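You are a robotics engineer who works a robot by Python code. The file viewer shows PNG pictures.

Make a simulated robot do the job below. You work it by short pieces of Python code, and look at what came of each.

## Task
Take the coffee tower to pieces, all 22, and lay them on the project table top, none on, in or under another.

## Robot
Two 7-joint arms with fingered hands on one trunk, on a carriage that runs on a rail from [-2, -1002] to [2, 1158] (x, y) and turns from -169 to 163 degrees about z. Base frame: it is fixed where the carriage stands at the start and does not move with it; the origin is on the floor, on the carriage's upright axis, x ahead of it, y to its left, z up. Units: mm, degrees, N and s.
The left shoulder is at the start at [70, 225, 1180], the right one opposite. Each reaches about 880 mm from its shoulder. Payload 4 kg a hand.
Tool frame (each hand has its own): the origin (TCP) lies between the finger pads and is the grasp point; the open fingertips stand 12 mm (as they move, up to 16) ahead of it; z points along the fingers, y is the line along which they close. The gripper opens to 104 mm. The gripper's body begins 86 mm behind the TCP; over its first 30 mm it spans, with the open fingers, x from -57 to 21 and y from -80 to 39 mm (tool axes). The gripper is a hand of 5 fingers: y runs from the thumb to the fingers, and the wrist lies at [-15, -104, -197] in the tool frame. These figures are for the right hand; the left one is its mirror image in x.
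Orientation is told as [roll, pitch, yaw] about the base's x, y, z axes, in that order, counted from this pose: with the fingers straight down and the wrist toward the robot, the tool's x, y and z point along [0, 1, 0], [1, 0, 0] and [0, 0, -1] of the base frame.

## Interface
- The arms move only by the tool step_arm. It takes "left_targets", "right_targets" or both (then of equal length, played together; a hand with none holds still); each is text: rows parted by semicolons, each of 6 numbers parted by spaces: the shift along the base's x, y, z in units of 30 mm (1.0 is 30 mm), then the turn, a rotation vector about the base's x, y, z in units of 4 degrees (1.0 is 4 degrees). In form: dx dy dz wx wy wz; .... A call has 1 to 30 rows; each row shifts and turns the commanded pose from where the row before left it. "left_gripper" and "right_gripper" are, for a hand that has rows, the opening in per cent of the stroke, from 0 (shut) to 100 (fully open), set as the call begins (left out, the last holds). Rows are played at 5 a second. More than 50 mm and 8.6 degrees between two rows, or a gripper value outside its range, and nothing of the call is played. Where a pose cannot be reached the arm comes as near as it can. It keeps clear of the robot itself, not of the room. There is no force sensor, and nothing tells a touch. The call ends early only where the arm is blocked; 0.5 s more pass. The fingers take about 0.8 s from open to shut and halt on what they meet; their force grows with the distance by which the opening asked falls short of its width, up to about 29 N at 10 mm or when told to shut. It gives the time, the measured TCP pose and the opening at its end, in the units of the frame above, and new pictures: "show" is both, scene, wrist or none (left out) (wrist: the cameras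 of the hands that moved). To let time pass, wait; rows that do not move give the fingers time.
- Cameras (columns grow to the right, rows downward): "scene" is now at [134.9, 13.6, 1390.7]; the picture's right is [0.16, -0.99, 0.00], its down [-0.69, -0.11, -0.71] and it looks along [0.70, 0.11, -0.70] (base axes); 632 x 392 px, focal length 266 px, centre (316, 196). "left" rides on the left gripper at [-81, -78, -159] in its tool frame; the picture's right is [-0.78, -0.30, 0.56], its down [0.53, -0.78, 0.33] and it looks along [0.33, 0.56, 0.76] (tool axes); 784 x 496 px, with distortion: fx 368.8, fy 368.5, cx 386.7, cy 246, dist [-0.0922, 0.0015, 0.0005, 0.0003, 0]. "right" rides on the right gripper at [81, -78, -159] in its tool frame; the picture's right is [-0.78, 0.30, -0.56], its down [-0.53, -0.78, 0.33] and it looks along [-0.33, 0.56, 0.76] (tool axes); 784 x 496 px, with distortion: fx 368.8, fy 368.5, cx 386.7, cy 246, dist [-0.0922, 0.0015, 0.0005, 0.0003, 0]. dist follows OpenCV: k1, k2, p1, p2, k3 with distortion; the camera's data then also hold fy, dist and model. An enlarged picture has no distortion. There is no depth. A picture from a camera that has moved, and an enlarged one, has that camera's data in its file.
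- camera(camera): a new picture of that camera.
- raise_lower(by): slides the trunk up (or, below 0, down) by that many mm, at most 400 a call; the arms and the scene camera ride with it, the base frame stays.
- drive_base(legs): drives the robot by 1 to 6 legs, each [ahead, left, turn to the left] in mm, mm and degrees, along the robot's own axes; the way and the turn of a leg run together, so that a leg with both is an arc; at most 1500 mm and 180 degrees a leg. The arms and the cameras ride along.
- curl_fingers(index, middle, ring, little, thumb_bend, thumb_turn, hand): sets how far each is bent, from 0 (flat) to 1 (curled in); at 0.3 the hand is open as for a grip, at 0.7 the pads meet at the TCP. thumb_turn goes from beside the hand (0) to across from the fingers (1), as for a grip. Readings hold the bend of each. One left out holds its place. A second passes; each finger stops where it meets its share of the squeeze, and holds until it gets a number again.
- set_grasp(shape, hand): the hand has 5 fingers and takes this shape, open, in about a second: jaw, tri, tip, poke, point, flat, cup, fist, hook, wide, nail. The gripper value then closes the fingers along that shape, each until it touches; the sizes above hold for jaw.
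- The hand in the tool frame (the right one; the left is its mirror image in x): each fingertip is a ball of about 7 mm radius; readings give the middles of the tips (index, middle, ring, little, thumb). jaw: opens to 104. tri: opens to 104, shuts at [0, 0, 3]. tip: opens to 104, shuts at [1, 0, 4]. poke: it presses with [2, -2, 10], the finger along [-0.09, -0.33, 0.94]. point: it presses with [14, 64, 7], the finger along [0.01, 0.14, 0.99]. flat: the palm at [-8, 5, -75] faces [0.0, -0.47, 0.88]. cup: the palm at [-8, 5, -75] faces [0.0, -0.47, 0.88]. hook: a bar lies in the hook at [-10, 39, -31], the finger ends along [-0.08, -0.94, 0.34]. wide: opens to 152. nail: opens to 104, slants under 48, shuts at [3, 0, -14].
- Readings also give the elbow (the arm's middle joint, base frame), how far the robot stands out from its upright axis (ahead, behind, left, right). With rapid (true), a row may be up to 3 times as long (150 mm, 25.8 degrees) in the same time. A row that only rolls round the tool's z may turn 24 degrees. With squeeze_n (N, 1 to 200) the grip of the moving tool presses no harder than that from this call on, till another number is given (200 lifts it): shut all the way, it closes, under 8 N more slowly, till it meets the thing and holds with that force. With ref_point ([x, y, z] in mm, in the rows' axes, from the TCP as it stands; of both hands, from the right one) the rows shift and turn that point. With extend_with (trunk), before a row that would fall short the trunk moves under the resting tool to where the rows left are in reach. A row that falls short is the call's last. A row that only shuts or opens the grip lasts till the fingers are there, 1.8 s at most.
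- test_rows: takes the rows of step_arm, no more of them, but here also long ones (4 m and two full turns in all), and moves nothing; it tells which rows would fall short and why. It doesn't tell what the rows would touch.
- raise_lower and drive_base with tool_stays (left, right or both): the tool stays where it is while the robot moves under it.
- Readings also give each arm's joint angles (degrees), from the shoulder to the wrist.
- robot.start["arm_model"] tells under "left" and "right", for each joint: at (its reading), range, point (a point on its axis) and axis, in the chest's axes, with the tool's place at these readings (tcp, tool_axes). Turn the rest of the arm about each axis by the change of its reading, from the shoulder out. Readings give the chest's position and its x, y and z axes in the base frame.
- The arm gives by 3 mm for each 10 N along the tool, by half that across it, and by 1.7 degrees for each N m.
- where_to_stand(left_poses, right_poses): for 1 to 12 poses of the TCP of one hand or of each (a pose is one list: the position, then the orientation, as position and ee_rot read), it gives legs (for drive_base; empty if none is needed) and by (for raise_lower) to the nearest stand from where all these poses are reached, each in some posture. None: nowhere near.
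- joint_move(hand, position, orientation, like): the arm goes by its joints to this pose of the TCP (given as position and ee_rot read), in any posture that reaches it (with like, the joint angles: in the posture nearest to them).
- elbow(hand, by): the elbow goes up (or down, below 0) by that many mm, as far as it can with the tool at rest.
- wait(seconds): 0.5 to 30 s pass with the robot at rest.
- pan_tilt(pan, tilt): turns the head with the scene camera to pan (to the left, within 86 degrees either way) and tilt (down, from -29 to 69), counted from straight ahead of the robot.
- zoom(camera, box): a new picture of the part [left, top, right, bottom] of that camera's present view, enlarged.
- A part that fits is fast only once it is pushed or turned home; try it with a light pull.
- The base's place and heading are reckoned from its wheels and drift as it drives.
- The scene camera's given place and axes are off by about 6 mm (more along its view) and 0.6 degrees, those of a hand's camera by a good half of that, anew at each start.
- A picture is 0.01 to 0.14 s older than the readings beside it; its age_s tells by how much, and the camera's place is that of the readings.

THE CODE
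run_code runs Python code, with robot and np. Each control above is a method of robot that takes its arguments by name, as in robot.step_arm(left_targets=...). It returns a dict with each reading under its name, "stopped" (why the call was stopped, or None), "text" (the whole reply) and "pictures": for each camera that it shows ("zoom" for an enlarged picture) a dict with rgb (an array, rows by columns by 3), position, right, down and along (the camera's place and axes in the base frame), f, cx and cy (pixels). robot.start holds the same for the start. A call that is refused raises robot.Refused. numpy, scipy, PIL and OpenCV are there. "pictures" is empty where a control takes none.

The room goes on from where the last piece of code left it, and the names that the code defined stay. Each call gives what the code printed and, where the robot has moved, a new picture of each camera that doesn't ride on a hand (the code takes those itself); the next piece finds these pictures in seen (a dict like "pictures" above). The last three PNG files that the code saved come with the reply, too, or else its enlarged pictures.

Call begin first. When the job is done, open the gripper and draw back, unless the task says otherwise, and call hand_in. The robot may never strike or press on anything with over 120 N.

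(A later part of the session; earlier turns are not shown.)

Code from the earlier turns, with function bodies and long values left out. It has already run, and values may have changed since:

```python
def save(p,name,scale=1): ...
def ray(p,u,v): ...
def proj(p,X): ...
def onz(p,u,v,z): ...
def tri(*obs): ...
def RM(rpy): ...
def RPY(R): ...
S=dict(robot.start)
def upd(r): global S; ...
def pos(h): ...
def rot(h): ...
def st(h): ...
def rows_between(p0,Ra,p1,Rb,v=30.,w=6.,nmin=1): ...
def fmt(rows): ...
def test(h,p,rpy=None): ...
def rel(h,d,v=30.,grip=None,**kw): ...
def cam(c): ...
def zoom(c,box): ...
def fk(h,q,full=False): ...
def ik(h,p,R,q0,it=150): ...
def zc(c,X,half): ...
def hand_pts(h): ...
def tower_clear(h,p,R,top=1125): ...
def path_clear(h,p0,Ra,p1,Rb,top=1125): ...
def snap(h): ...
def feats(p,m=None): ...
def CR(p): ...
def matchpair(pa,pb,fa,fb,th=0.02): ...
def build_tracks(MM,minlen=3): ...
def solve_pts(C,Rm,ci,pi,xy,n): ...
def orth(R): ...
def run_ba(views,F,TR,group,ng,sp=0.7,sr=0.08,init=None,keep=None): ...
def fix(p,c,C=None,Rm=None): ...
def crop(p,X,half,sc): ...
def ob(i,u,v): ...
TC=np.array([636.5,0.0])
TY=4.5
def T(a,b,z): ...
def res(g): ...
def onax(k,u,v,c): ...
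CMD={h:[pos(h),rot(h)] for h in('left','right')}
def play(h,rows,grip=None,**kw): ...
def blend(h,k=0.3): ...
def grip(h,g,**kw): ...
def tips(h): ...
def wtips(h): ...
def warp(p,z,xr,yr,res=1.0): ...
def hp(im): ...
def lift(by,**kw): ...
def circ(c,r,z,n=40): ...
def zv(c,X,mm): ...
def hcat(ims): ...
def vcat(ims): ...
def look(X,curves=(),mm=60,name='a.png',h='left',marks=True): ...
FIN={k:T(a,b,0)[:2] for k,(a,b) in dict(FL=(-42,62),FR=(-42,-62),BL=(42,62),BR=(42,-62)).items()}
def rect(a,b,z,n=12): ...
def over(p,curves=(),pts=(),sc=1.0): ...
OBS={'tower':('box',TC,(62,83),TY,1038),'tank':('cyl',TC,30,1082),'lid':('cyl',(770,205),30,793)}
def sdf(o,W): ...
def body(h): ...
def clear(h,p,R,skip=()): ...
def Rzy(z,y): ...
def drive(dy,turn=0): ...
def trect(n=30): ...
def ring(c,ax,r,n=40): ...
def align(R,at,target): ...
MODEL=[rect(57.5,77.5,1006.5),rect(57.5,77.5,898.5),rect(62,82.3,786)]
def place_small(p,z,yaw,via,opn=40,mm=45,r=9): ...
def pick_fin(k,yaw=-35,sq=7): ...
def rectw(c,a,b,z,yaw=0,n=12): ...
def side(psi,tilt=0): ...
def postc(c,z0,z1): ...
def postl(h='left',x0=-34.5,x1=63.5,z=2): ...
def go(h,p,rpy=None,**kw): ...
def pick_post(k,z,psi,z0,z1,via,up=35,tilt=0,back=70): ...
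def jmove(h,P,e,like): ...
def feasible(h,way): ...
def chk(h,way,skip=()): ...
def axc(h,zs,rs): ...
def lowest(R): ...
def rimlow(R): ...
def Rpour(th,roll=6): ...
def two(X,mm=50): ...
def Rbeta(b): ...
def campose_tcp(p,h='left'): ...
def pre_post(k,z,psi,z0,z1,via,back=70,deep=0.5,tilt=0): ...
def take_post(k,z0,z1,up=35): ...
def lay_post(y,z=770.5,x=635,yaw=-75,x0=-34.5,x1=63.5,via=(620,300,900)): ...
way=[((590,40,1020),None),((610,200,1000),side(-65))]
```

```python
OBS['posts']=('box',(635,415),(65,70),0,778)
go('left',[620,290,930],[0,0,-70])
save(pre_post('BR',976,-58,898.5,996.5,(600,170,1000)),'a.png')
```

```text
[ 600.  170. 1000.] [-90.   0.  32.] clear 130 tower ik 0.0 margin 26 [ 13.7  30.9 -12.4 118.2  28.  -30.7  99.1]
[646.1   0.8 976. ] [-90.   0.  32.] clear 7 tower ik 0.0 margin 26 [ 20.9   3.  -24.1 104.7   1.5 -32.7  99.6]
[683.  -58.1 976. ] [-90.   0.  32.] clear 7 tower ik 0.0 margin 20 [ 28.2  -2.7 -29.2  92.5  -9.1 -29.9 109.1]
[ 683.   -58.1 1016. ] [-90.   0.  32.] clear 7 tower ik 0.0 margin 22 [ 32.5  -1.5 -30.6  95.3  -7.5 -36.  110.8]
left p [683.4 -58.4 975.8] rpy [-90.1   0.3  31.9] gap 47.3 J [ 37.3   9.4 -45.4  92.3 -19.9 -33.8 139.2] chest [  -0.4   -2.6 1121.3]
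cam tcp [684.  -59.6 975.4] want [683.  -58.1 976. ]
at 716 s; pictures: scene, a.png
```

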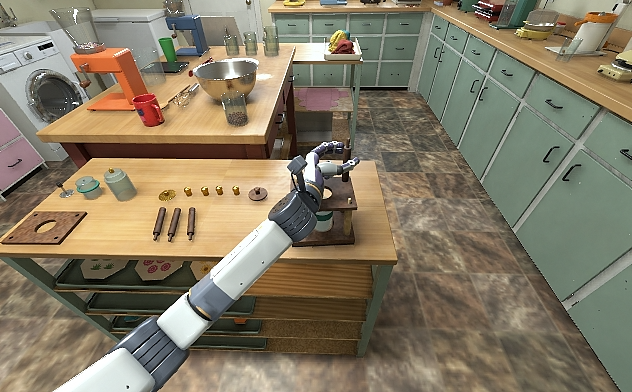

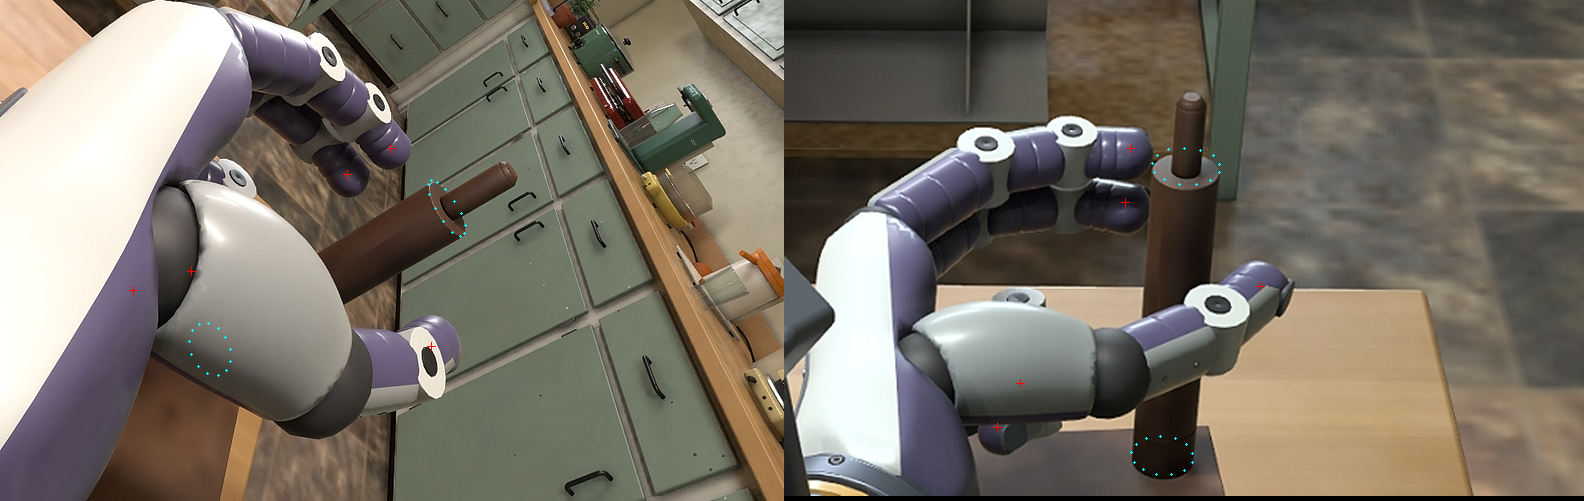

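```python
rel('left',-1.5*CMD['left'][1][:,2],v=2)
save(take_post('BR',898.5,996.5,40),'a.png')
```

```text
13.4
13.6 [[-8.4, 14.0, 3.6], [9.3, 12.9, 3.8], [-0.1, -15.1, 2.8]]
at 724 s; pictures: scene, a.png
```

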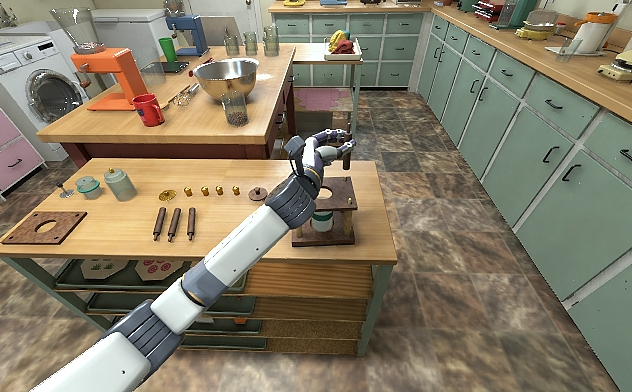

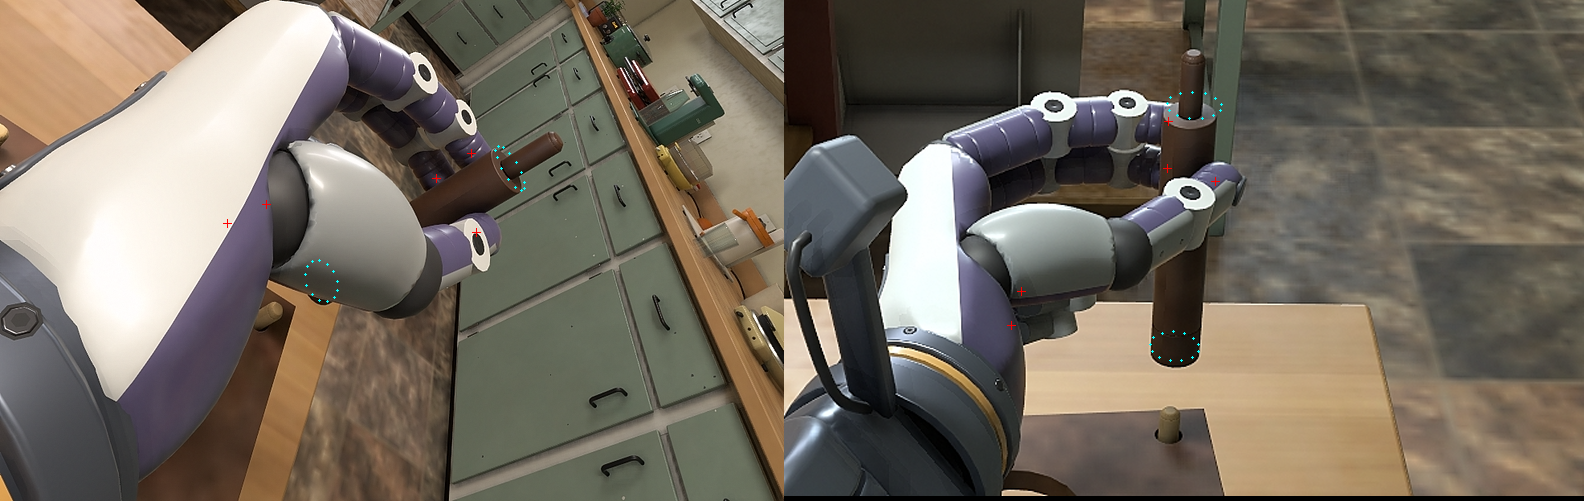

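```python
del OBS['uBR']
way=[((640,60,1020),None),((620,200,1000),side(-65))]
chk('left',way)
for w_ in way: go('left',*w_,v=20,free=False)
save(lay_post(317,x=623,x0=-20.5,x1=77.5,via=(620,290,900)),'a.png')
OBS['posts']=('box',(635,392),(65,95),0,778)
```

```text
[ 640.   60. 1020.] [-90.1   0.2  31.9] clear 47 tower ik 0.0 margin 32 [ 23.   10.3 -19.4 111.6  12.5 -39.1  97.2]
[ 620.  200. 1000.] [-90.   0.  25.] clear 61 tower ik 0.0 margin 35 [ 17.7  37.  -12.1 108.7  59.9 -25.2  74.9]
[620. 290. 900.] [  0.   0. -70.] clear 159 tower ik 0.0 margin 50 [ 88.3  50.  -91.4  70.6 -59.1  65.2 121.3]
[623. 317. 830.] [  0.   0. -75.] clear 88 posts ik 0.0 margin 46 [ 76.2  47.2 -81.8  60.9 -62.1  69.1 108.2]
[623. 317. 782.] [  0.   0. -75.] clear 42 posts ik 0.0 margin 48 [ 70.4  44.9 -79.1  57.1 -63.6  66.9 104.3]
13.1 [[-8.4, 14.0, 3.6], [9.3, 12.9, 3.8], [0.5, -15.4, 2.6]]
left p [622.3 315.4 771.3] rpy [  0.2   0.3 -74.8] gap 13.2 J [ 77.2  44.6 -95.9  56.3 -51.2  60.9  99.9] chest [  -0.7   -2.9 1124. ]
at 747 s; pictures: scene, a.png
```

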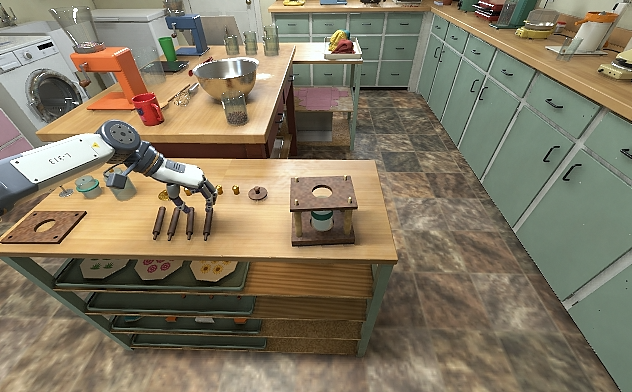

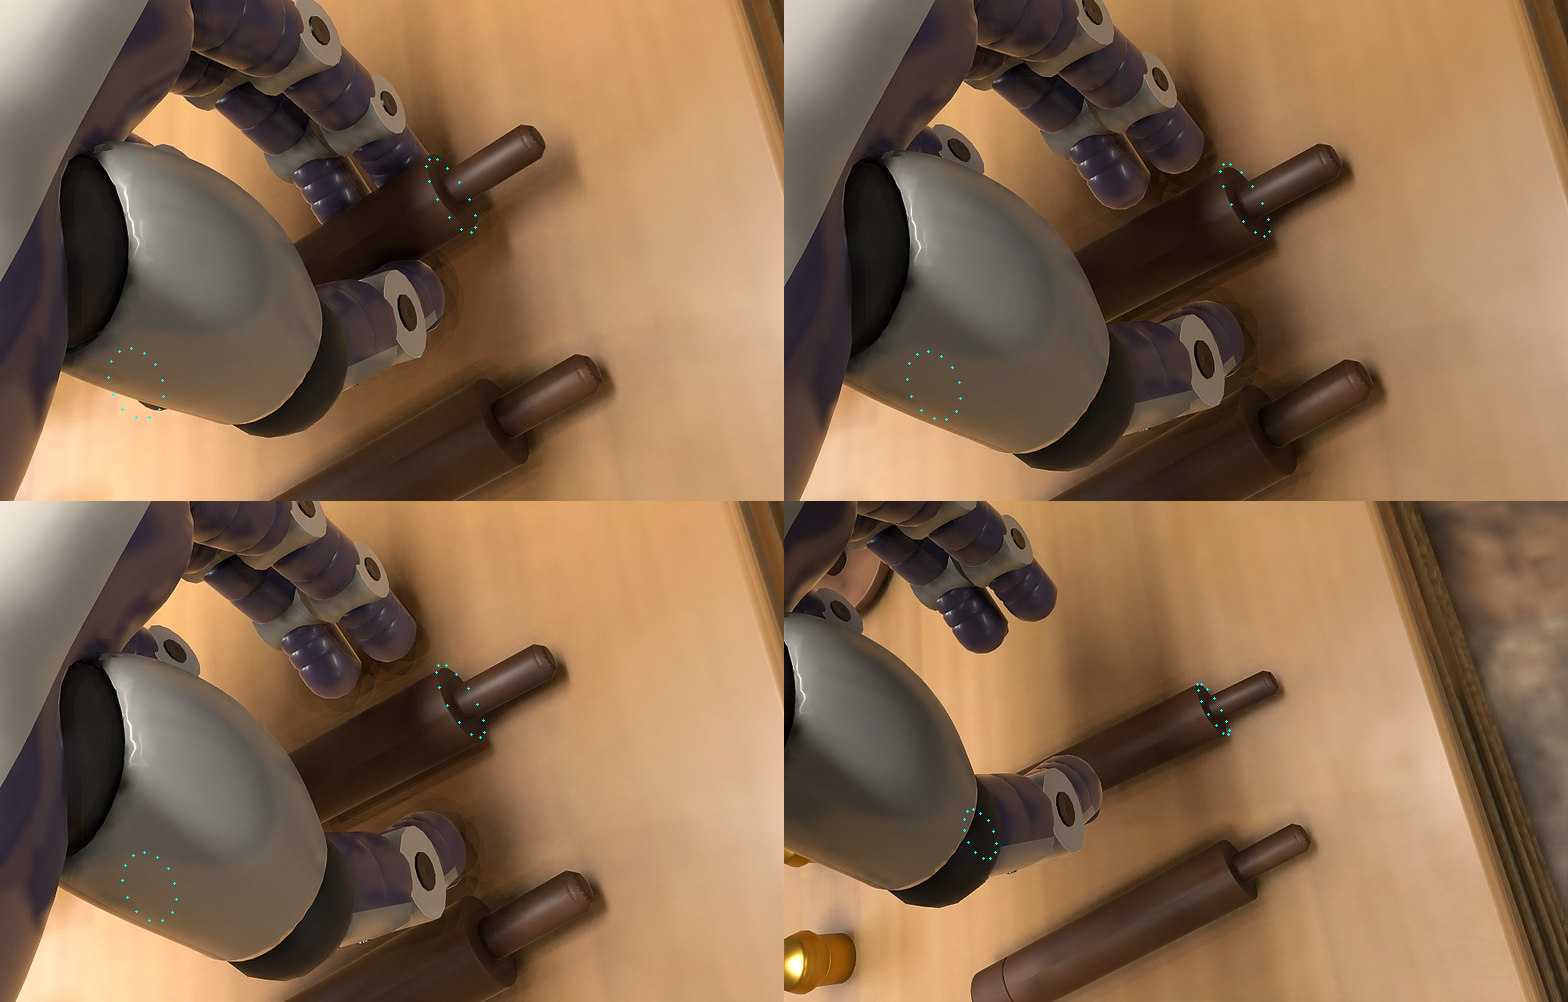

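```python
def unflip(P=(600,280,1080),e=(0,0,-35)):
    if S['left_joint angles'][5]<0: return
    go('left',[P[0],P[1],1040],[0,0,-50])
    q,_,_,_=ik('left',np.array(P)-S['chest position'],RM(e),[100,45,-80,90,85,-75,15])
    jmove('left',P,e,q)
unflip()
upd(robot.set_grasp(shape='wide',hand='left'))
g0=T(-0.8,-2,0)[:2]
way=[((630,150,1020),(0,0,4.5)),((*g0,980),None),((*g0,893),None)]
chk('left',way)
go('left',*way[0],grip=92);go('left',*way[1]);go('left',[*g0,925],v=15);go('left',[*g0,893],v=6);st('left')
print(wtips('left'),campose_tcp(cam('left'))[0])
look([*TC,897],MODEL[1:2],mm=80)
```

```text
left p [ 600.8  280.1 1080.2] rpy [  0.2  -0.2 -35.1] gap 35.5 J [ 93.9  54.  -68.3  88.2  92.6 -77.7  -1.7] chest [  -1.3   -2.4 1120.2]
[ 630.  150. 1020.] [0.  0.  4.5] clear 168 tower ik 0.0 margin 35 [ 99.9  35.7 -87.2  94.5  66.  -80.4  63. ]
[635.9  -2.1 980. ] [0.  0.  4.5] clear 101 tower ik 0.0 margin 34 [ 98.1  13.5 -91.4  83.1  62.2 -80.7  75. ]
[635.9  -2.1 893. ] [0.  0.  4.5] clear 14 tower ik 0.0 margin 36 [ 86.   13.6 -89.6  83.7  50.3 -79.1  76.8]
left p [634.8  -1.1 892.9] rpy [-0.2  0.   4.5] gap 139.8 J [ 83.3  13.9 -87.2  84.2  47.8 -80.1  76. ] chest [  -0.7   -2.8 1128.7]
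[[711.9  -1.1 901.9]
 [711.   16.9 901. ]
 [709.6  32.7 904.9]
 [704.2  47.9 925.2]
 [557.2  -7.3 902. ]] [633.5  -2.8 891.2]
at 763 s; pictures: scene, a.png
```

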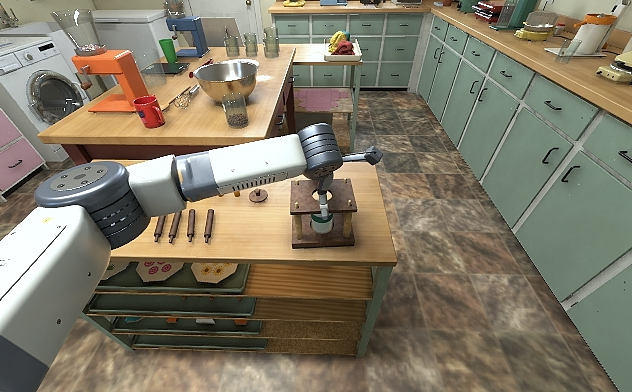

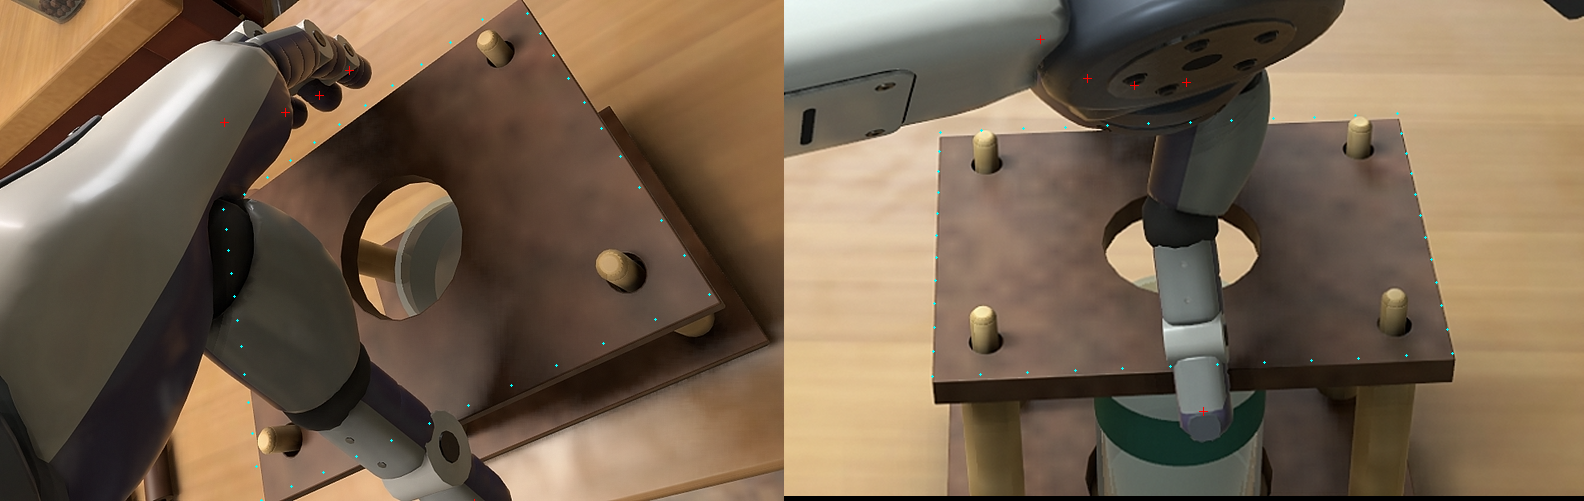

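```python
rel('left',[0,0,-0.7],v=2)
grip('left',80);grip('left',55,squeeze_n=15);grip('left',None);print(S['left_finger_gap'],wtips('left'))
if not 104<S['left_finger_gap']<116: raise RuntimeError('no hold')
rel('left',[0,0,12],v=2)
i1=look([*TC,885],mm=100,name=None)
rel('left',[0,0,22],v=2);print(S['left_finger_gap'],tips('left'))
i2=look([*TC,885],mm=110,name=None)
save(vcat([i1,i2]),'a.png')
```

```text
110.9 [[699.2  -2.2 895.1]
 [696.2  13.5 893.2]
 [693.5  29.6 897. ]
 [684.3  44.6 911.8]
 [571.9  -6.9 896.2]]
108.5 [[ -5.   63.    0.5]
 [ 11.7  62.5   2.3]
 [ 27.9  61.5  -2.1]
 [ 42.3  53.6 -16.9]
 [  0.  -63.7  -0.5]]
at 770 s; pictures: scene, a.png
```

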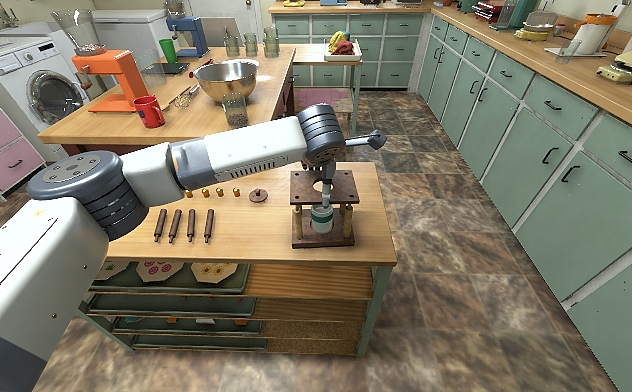

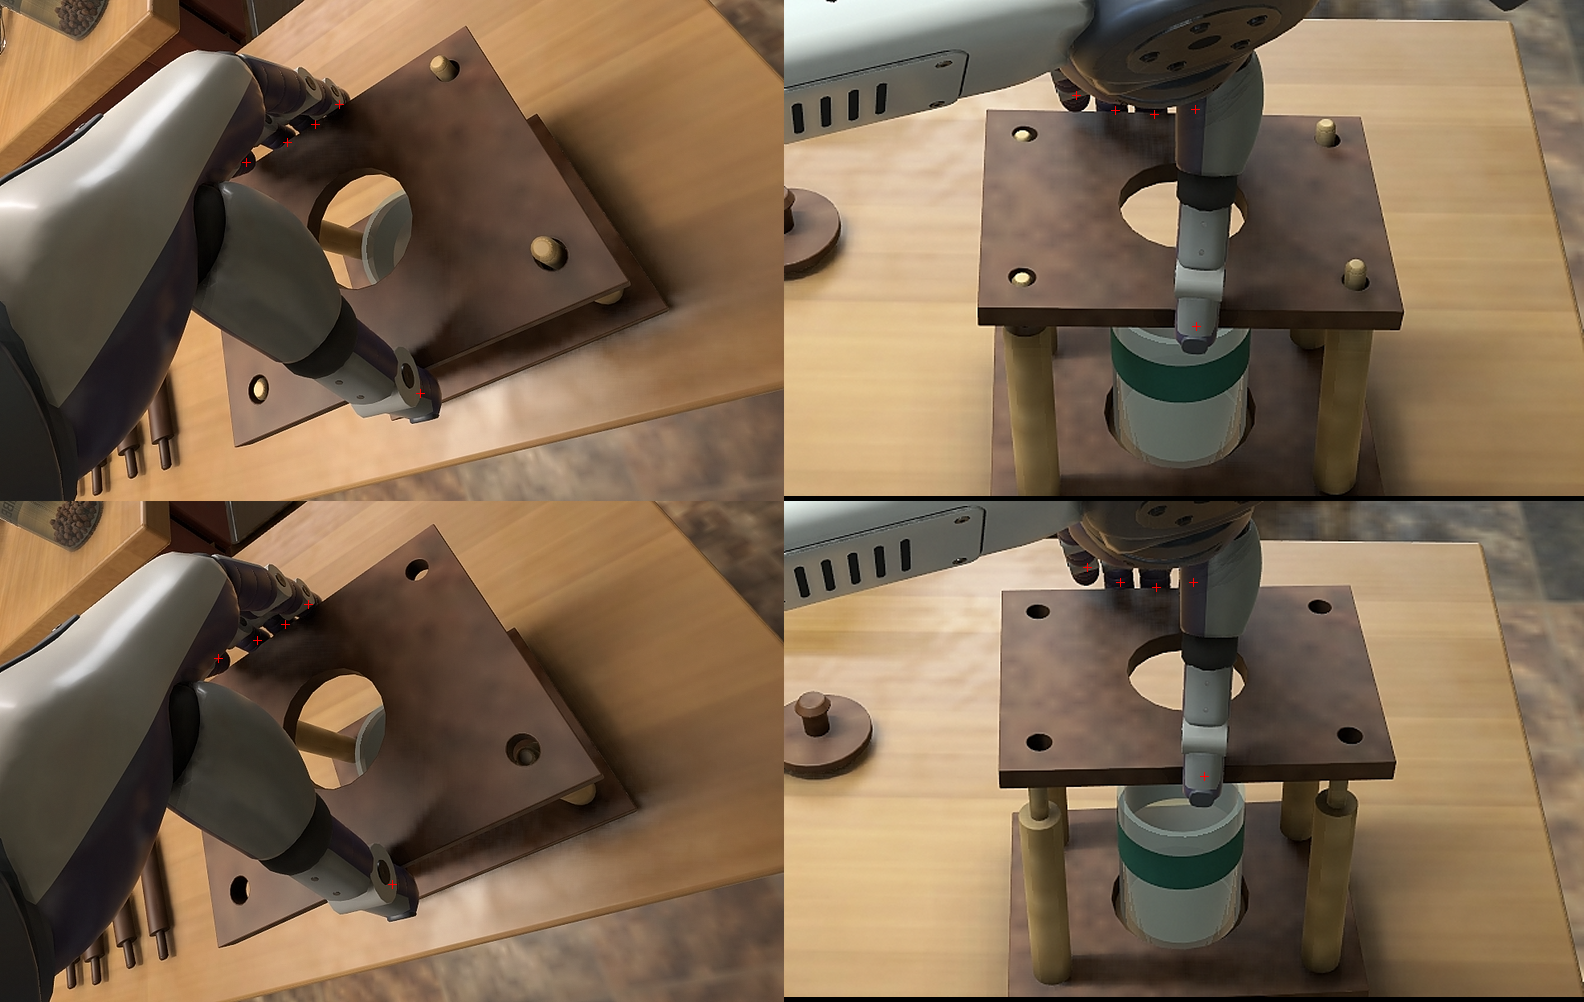

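```python
rel('left',[0,0,25],v=6)
i1=look([*TC,885],mm=120,name=None)
way=[((630,210,945),(0,0,0)),((624,280,860),None)]
chk('left',way)
for P,e in way: go('left',P,e,v=18,free=False)
drive(330);print(S['left_finger_gap'])
way=[((622,598,850),(0,0,0)),((622,598,781),None)]
chk('left',way)
go('left',*way[0],v=18);go('left',*way[1],v=12);st('left');print(S['left_finger_gap'],tips('left'))
upd(robot.pan_tilt(pan=20,tilt=48))
i2=look([622,598,780],[rectw((622,600),57.5,77.5,786),trect()],mm=110,name=None)
save(vcat([i1,i2]),'a.png')
```

```text
[630. 210. 945.] [0. 0. 0.] clear 71 tower ik 0.0 margin 42 [ 85.2  45.3 -81.2  98.1  58.2 -72.7  53.8]
[624. 280. 860.] [0. 0. 0.] clear 115 posts ik 0.0 margin 47 [ 68.8  52.6 -73.   97.   51.5 -64.1  46.4]
[-2.3, 327.2, 1.9]
108.0
[622. 598. 850.] [0. 0. 0.] clear 98 tank ik 0.0 margin 46 [ 66.9  51.4 -71.2  97.9  49.7 -65.4  47.5]
[622. 598. 781.] [0. 0. 0.] clear 54 table ik 0.0 margin 50 [ 56.6  48.7 -67.5  93.9  42.3 -60.4  47.1]
left p [623.7 599.2 781.5] rpy [0.1 0.  0.1] gap 107.6 J [ 67.5  50.2 -82.9  93.4  45.7 -55.2  53.4] chest [   0.   328.4 1122.5]
107.6 [[ -6.8  63.1   0.8]
 [ 10.1  62.    2.8]
 [ 27.4  61.5   0.4]
 [ 42.3  53.6 -16.9]
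 [  0.1 -63.3  -0.5]]
at 782 s; pictures: scene, a.png
```

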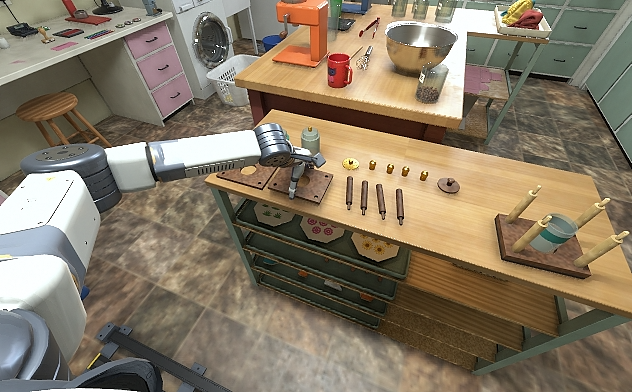

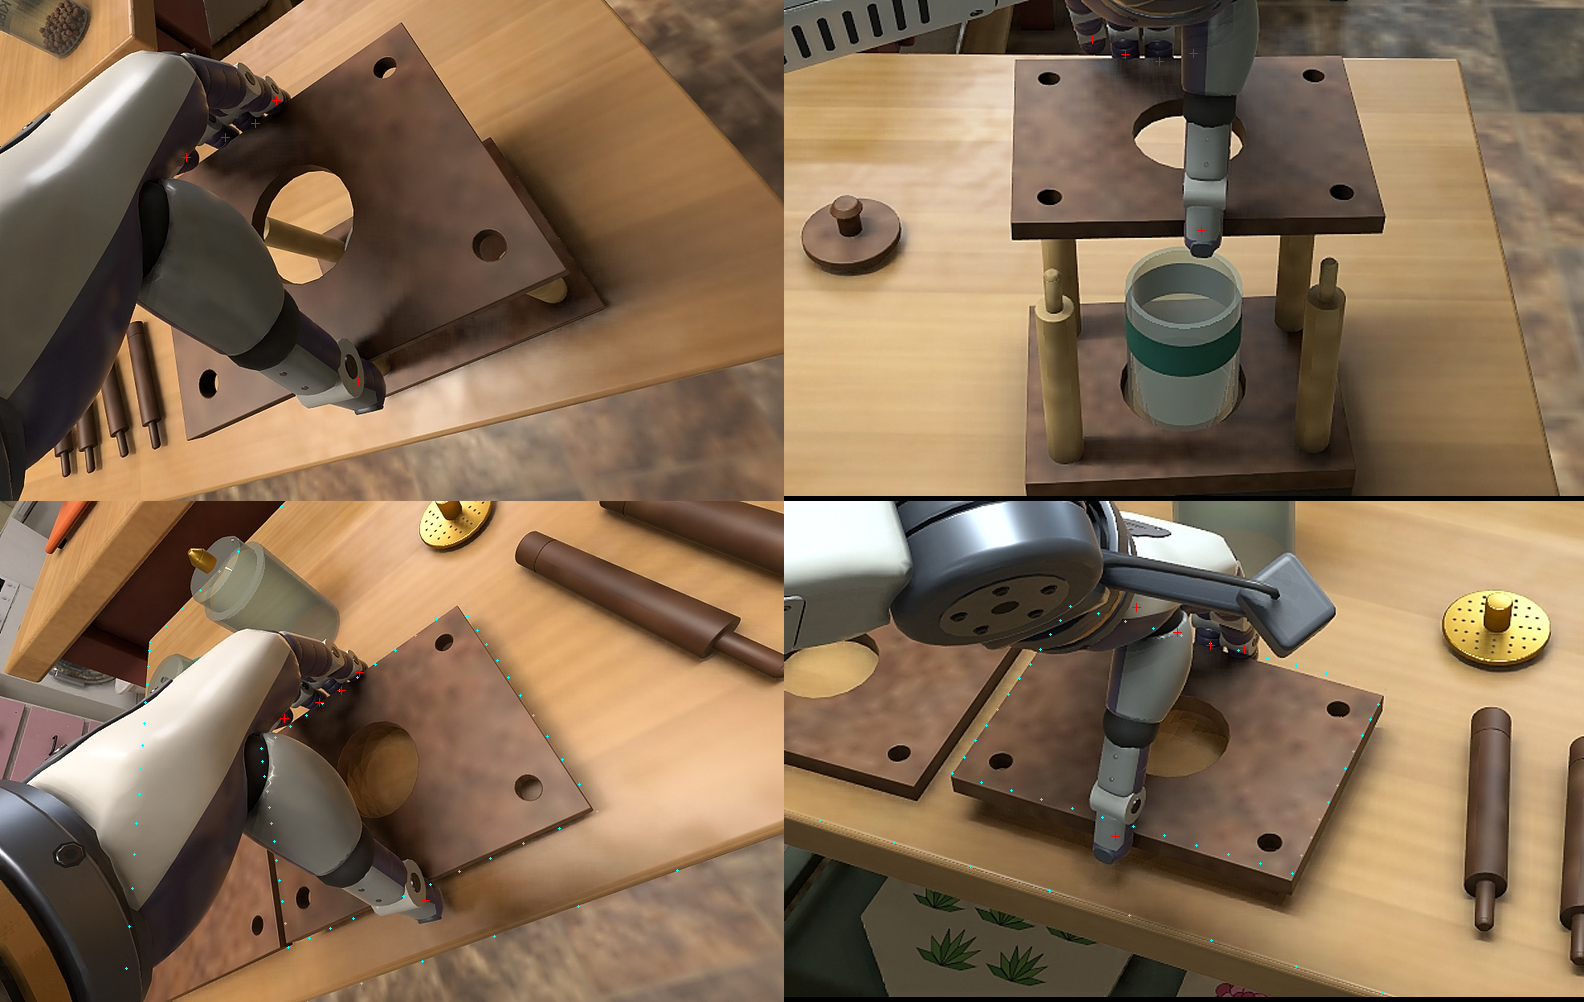

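```python
go('left',[622,594,768],v=2.5,free=False);st('left')
grip('left',76);grip('left',87)
go('left',[622,594,850],v=12)
OBS['p2']=('box',(622,595),(58,78),0,770)
save(two([640,600,770],120),'a.png')
go('left',[600,590,980],[0,0,-10])
upd(robot.set_grasp(shape='tri',hand='left'));grip('left',80)
drive(-340)
upd(robot.pan_tilt(pan=0,tilt=45))
way=[((620,150,1020),(0,0,0)),((*TC,1000),None)]
chk('left',way)
for w_ in way: go('left',*w_)
look([*TC,830],[circ(TC,29,857),rect(62,82.3,786)]+[circ(c,9,888.5,12) for c in FIN.values()],mm=85,name='b.png')
```

```text
left p [623.4 596.  769.7] rpy [ 0.2 -0.4  0.3] gap 107.6 J [ 66.1  49.6 -83.   93.1  43.5 -54.5  54.9] chest [  -0.1  327.5 1121.8]
[-2.8, -13.8, 2.1]
[ 620.  150. 1020.] [0. 0. 0.] clear 168 tower ik 0.0 margin 36 [ 98.2  39.  -85.   97.4  66.6 -78.8  57.8]
[ 636.5    0.  1000. ] [0. 0. 0.] clear 121 tower ik 0.0 margin 36 [ 98.9  16.4 -89.6  84.7  64.  -79.1  68.8]
at 799 s; pictures: scene, a.png, b.png
```

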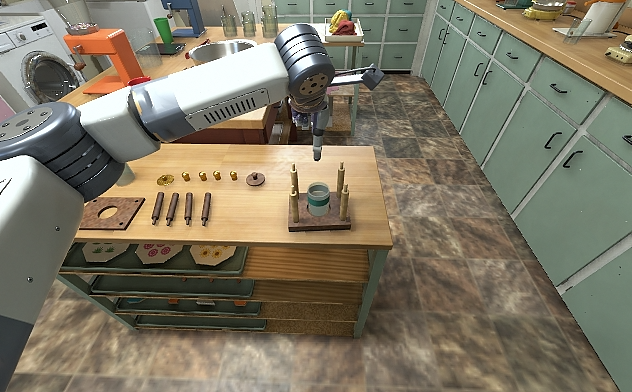

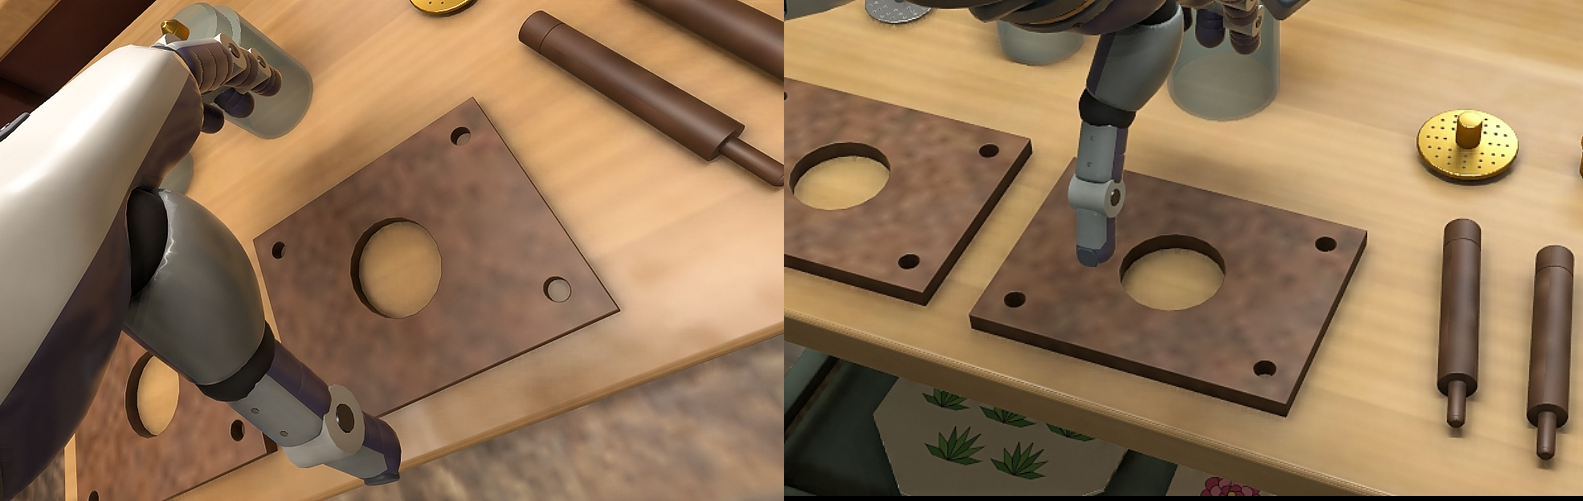

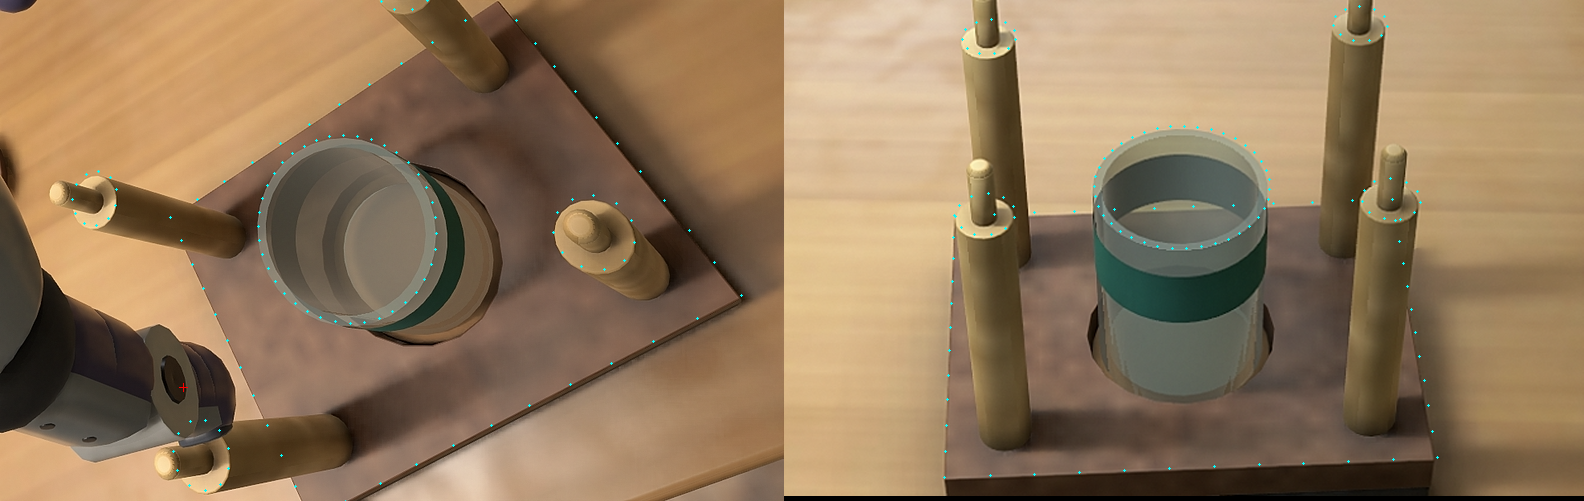

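```python
OBS['tower']=('box',TC,(62,83),TY,786);OBS['carafe']=('cyl',TC,29,857)
for k,c in FIN.items(): OBS['l'+k]=('cyl',c,9,912)
go('left',[600,230,1000],[0,0,-45])
save(pre_post('FL',864,-68,786,888.5,(570,230,900),deep=1.0),'a.png')
```

```text
[570. 230. 900.] [-90.   0.  22.] clear 66 posts ik 0.0 margin 41 [  1.7  31.9  -0.6 102.9  98.8 -28.2  26.7]
[563.5 123.4 864. ] [-90.   0.  22.] clear 48 table ik 0.0 margin 39 [  1.2  22.5 -11.6 105.3  80.  -19.7  34.3]
[589.4  59.4 864. ] [-90.   0.  22.] clear 25 lFL ik 0.0 margin 42 [  8.2  18.7 -21.4 101.4  58.4 -14.5  53.3]
[589.4  59.4 904. ] [-90.   0.  22.] clear 25 lFL ik 0.0 margin 37 [  9.6  18.4 -19.7 106.7  46.2 -20.3  66.8]
left p [589.6  58.4 863.6] rpy [-89.7   0.   21.9] gap 45.0 J [ 20.8  35.8 -45.5 101.5 134.7   9.9  -5.4] chest [  -0.2  -15.2 1121.4]
cam tcp [589.   58.5 864.9] want [589.4  59.4 864. ]
at 810 s; pictures: scene, a.png
```

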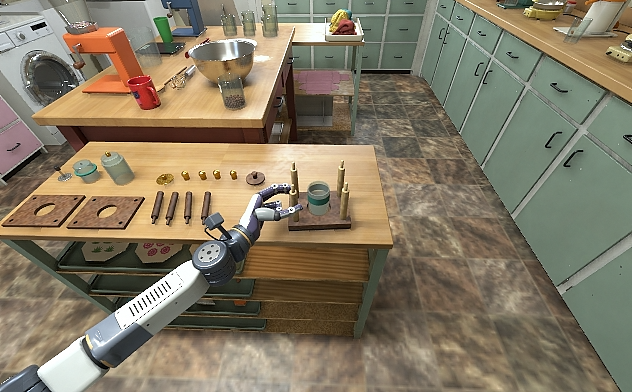

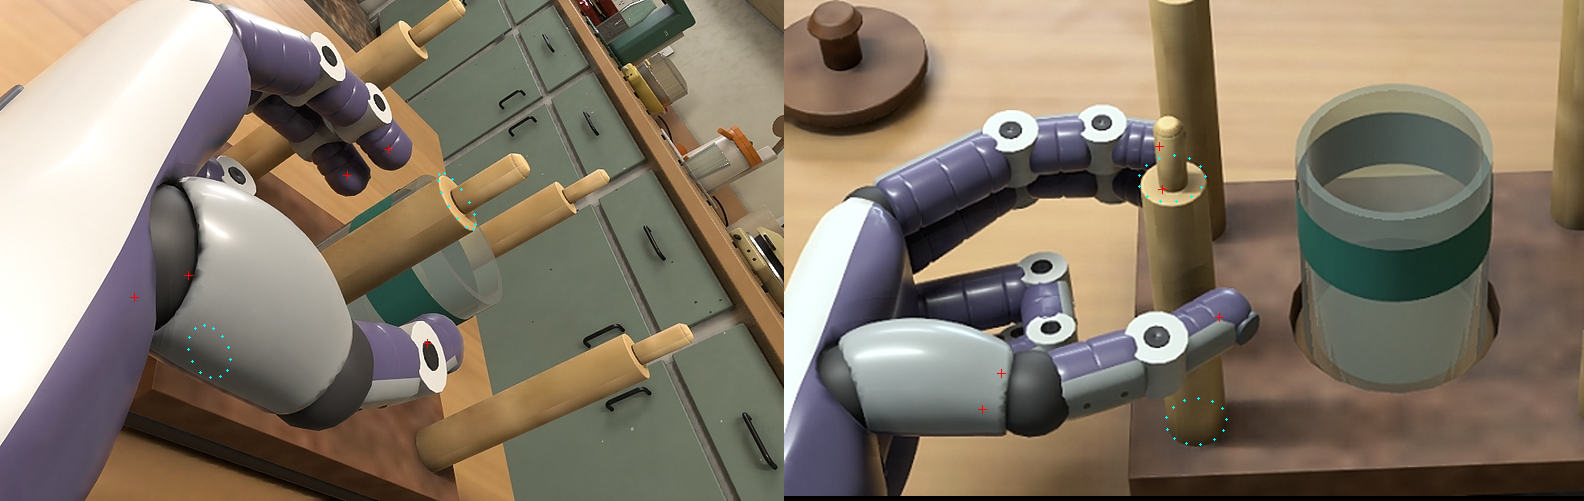

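```python
rel('left',-1.0*CMD['left'][1][:,2],v=2)
im=take_post('FL',786,888.5,40)
save(vcat([im,two([600,50,805],50)]),'a.png')
```

```text
15.6
15.6 [[-8.3, 13.6, 4.3], [8.6, 13.9, 4.0], [0.0, -14.6, 1.5]]
at 817 s; pictures: scene, a.png
```

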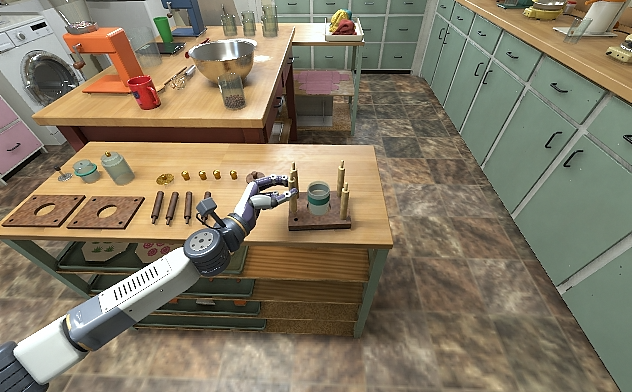

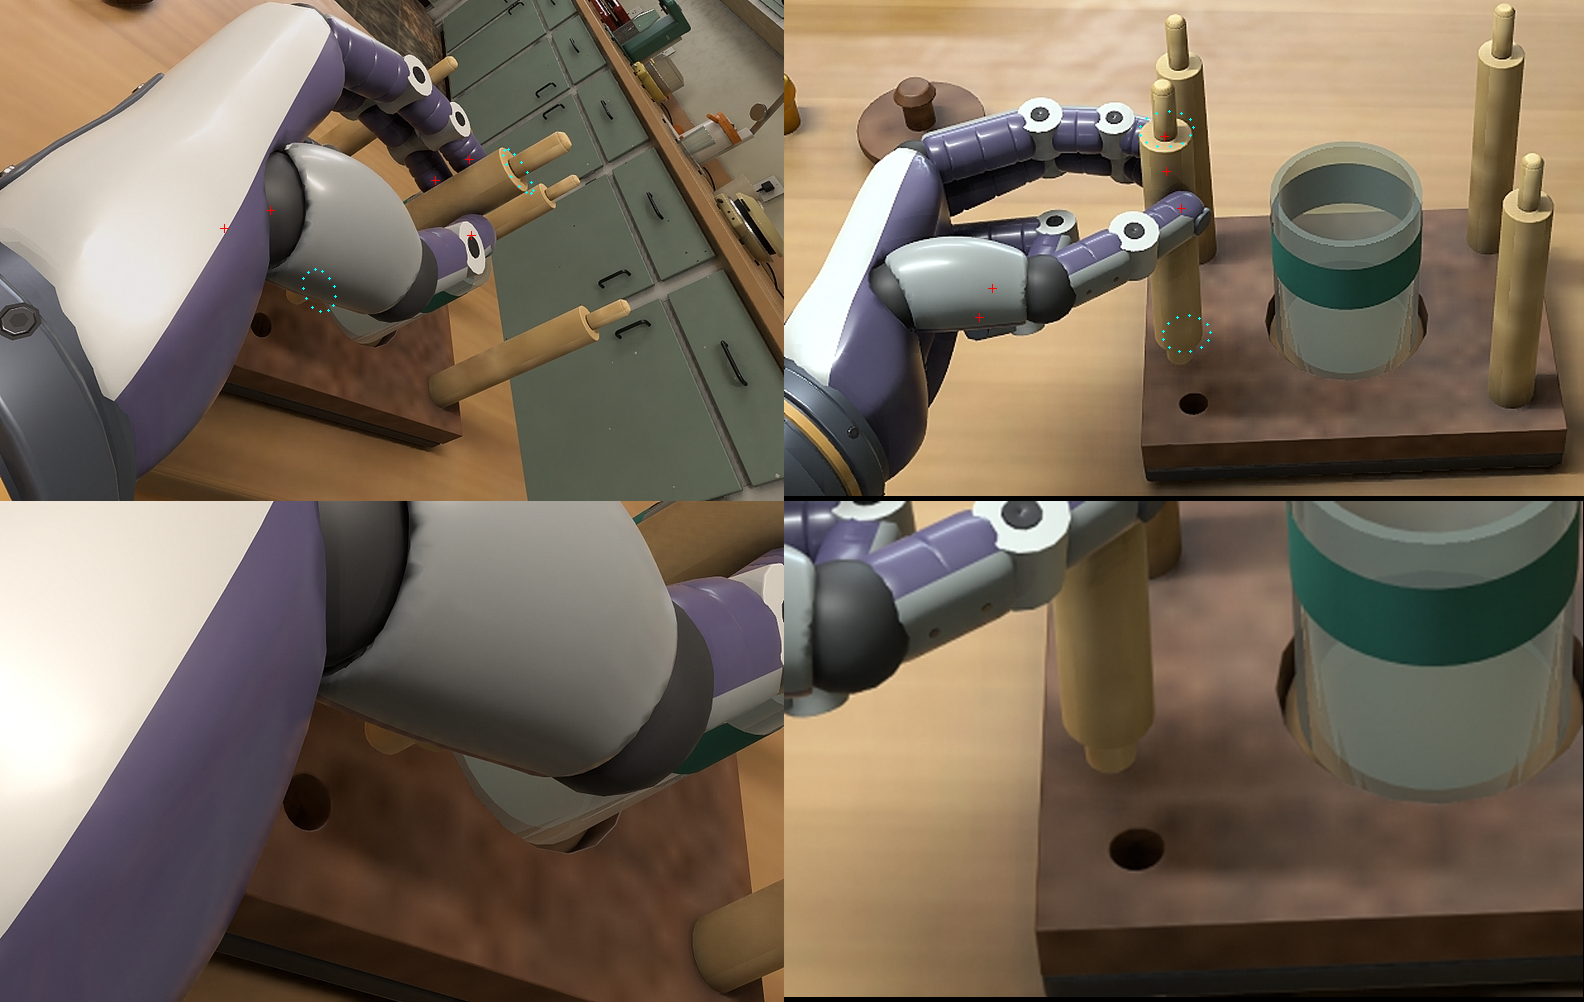

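```python
del OBS['lFL']
way=[((575,150,915),None)]
chk('left',way)
for w_ in way: go('left',*w_,v=15,free=False)
save(lay_post(267,x=620,x0=-24.5,x1=78,via=(605,260,900)),'a.png')
OBS['posts']=('box',(635,367),(68,120),0,778)
```

```text
[575. 150. 915.] [-89.8  -0.   21.9] clear 73 tower ik 0.0 margin 35 [ 38.9  60.  -66.7 109.  108.8  19.   42.7]
[605. 260. 900.] [  0.   0. -70.] clear 97 posts ik 0.0 margin 35 [ 64.3  45.4 -50.6  76.4  95.2 -80.1 -49. ]
[620. 267. 830.] [  0.   0. -75.] clear 88 posts ik 0.0 margin 38 [ 62.6  41.8 -55.8  65.7  98.  -76.6 -62.9]
[620. 267. 782.] [  0.   0. -75.] clear 43 posts ik 0.0 margin 41 [ 57.5  39.3 -53.1  62.1  95.2 -74.5 -67.1]
15.1 [[-8.8, 11.7, 2.7], [9.5, 14.4, 3.4], [0.3, -15.4, 2.4]]
left p [620.7 266.1 773.1] rpy [ -0.1  -0.3 -74.9] gap 15.1 J [ 58.3  39.7 -57.1  60.8  98.2 -71.8 -68.6] chest [  -0.4  -15.4 1124.5]
at 838 s; pictures: scene, a.png
```

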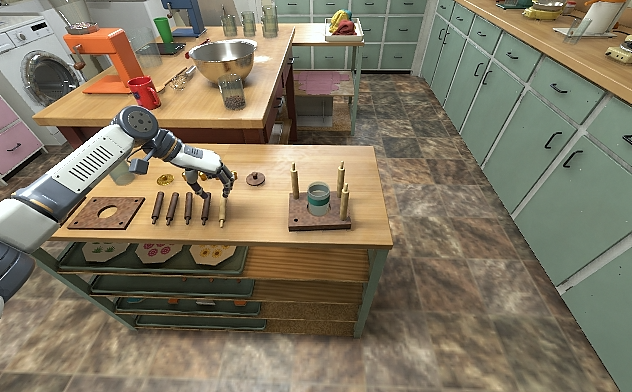

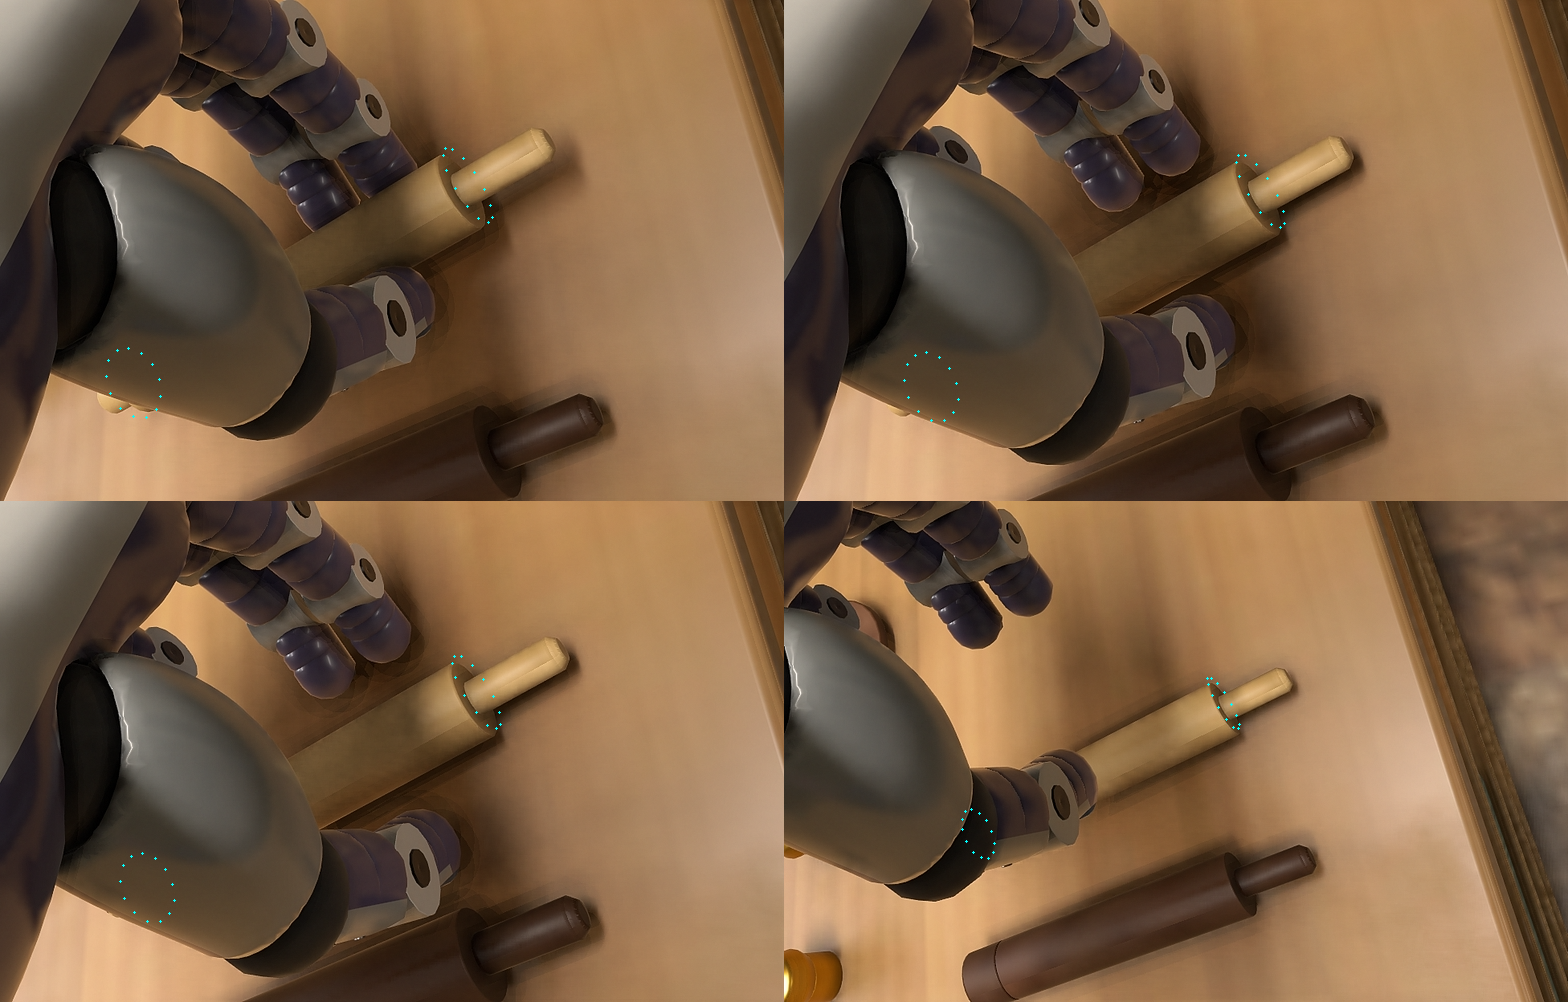

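```python
go('left',[615,260,910],v=20)
save(pre_post('BL',865,-70,786,888.5,(620,220,900),deep=2.0),'a.png')
```

```text
[620. 220. 900.] [-90.   0.  20.] clear 65 posts ik 0.0 margin 45 [ 12.   22.1   2.3  92.2  92.6 -38.9  24.1]
[649.6 130.9 865. ] [-90.   0.  20.] clear 36 posts ik 0.0 margin 37 [ 15.6  14.4  -7.3  86.4  88.2 -30.5  20.5]
[672.8  67.  865. ] [-90.   0.  20.] clear 26 lBL ik 0.0 margin 37 [ 21.5  14.3 -20.   82.2  86.3 -19.5  25.1]
[672.8  67.  905. ] [-90.   0.  20.] clear 26 lBL ik 0.0 margin 44 [ 25.7  21.4 -27.8  87.7  71.3 -14.9  49.9]
left p [672.   67.1 865.9] rpy [-89.9  -0.3  19.5] gap 45.4 J [ 30.1  28.1 -42.1  82.9 128.3  -3.6   0.9] chest [  -0.2  -14.5 1121.7]
cam tcp [670.8  66.1 867.1] want [672.8  67.  865. ]
at 848 s; pictures: scene, a.png
```

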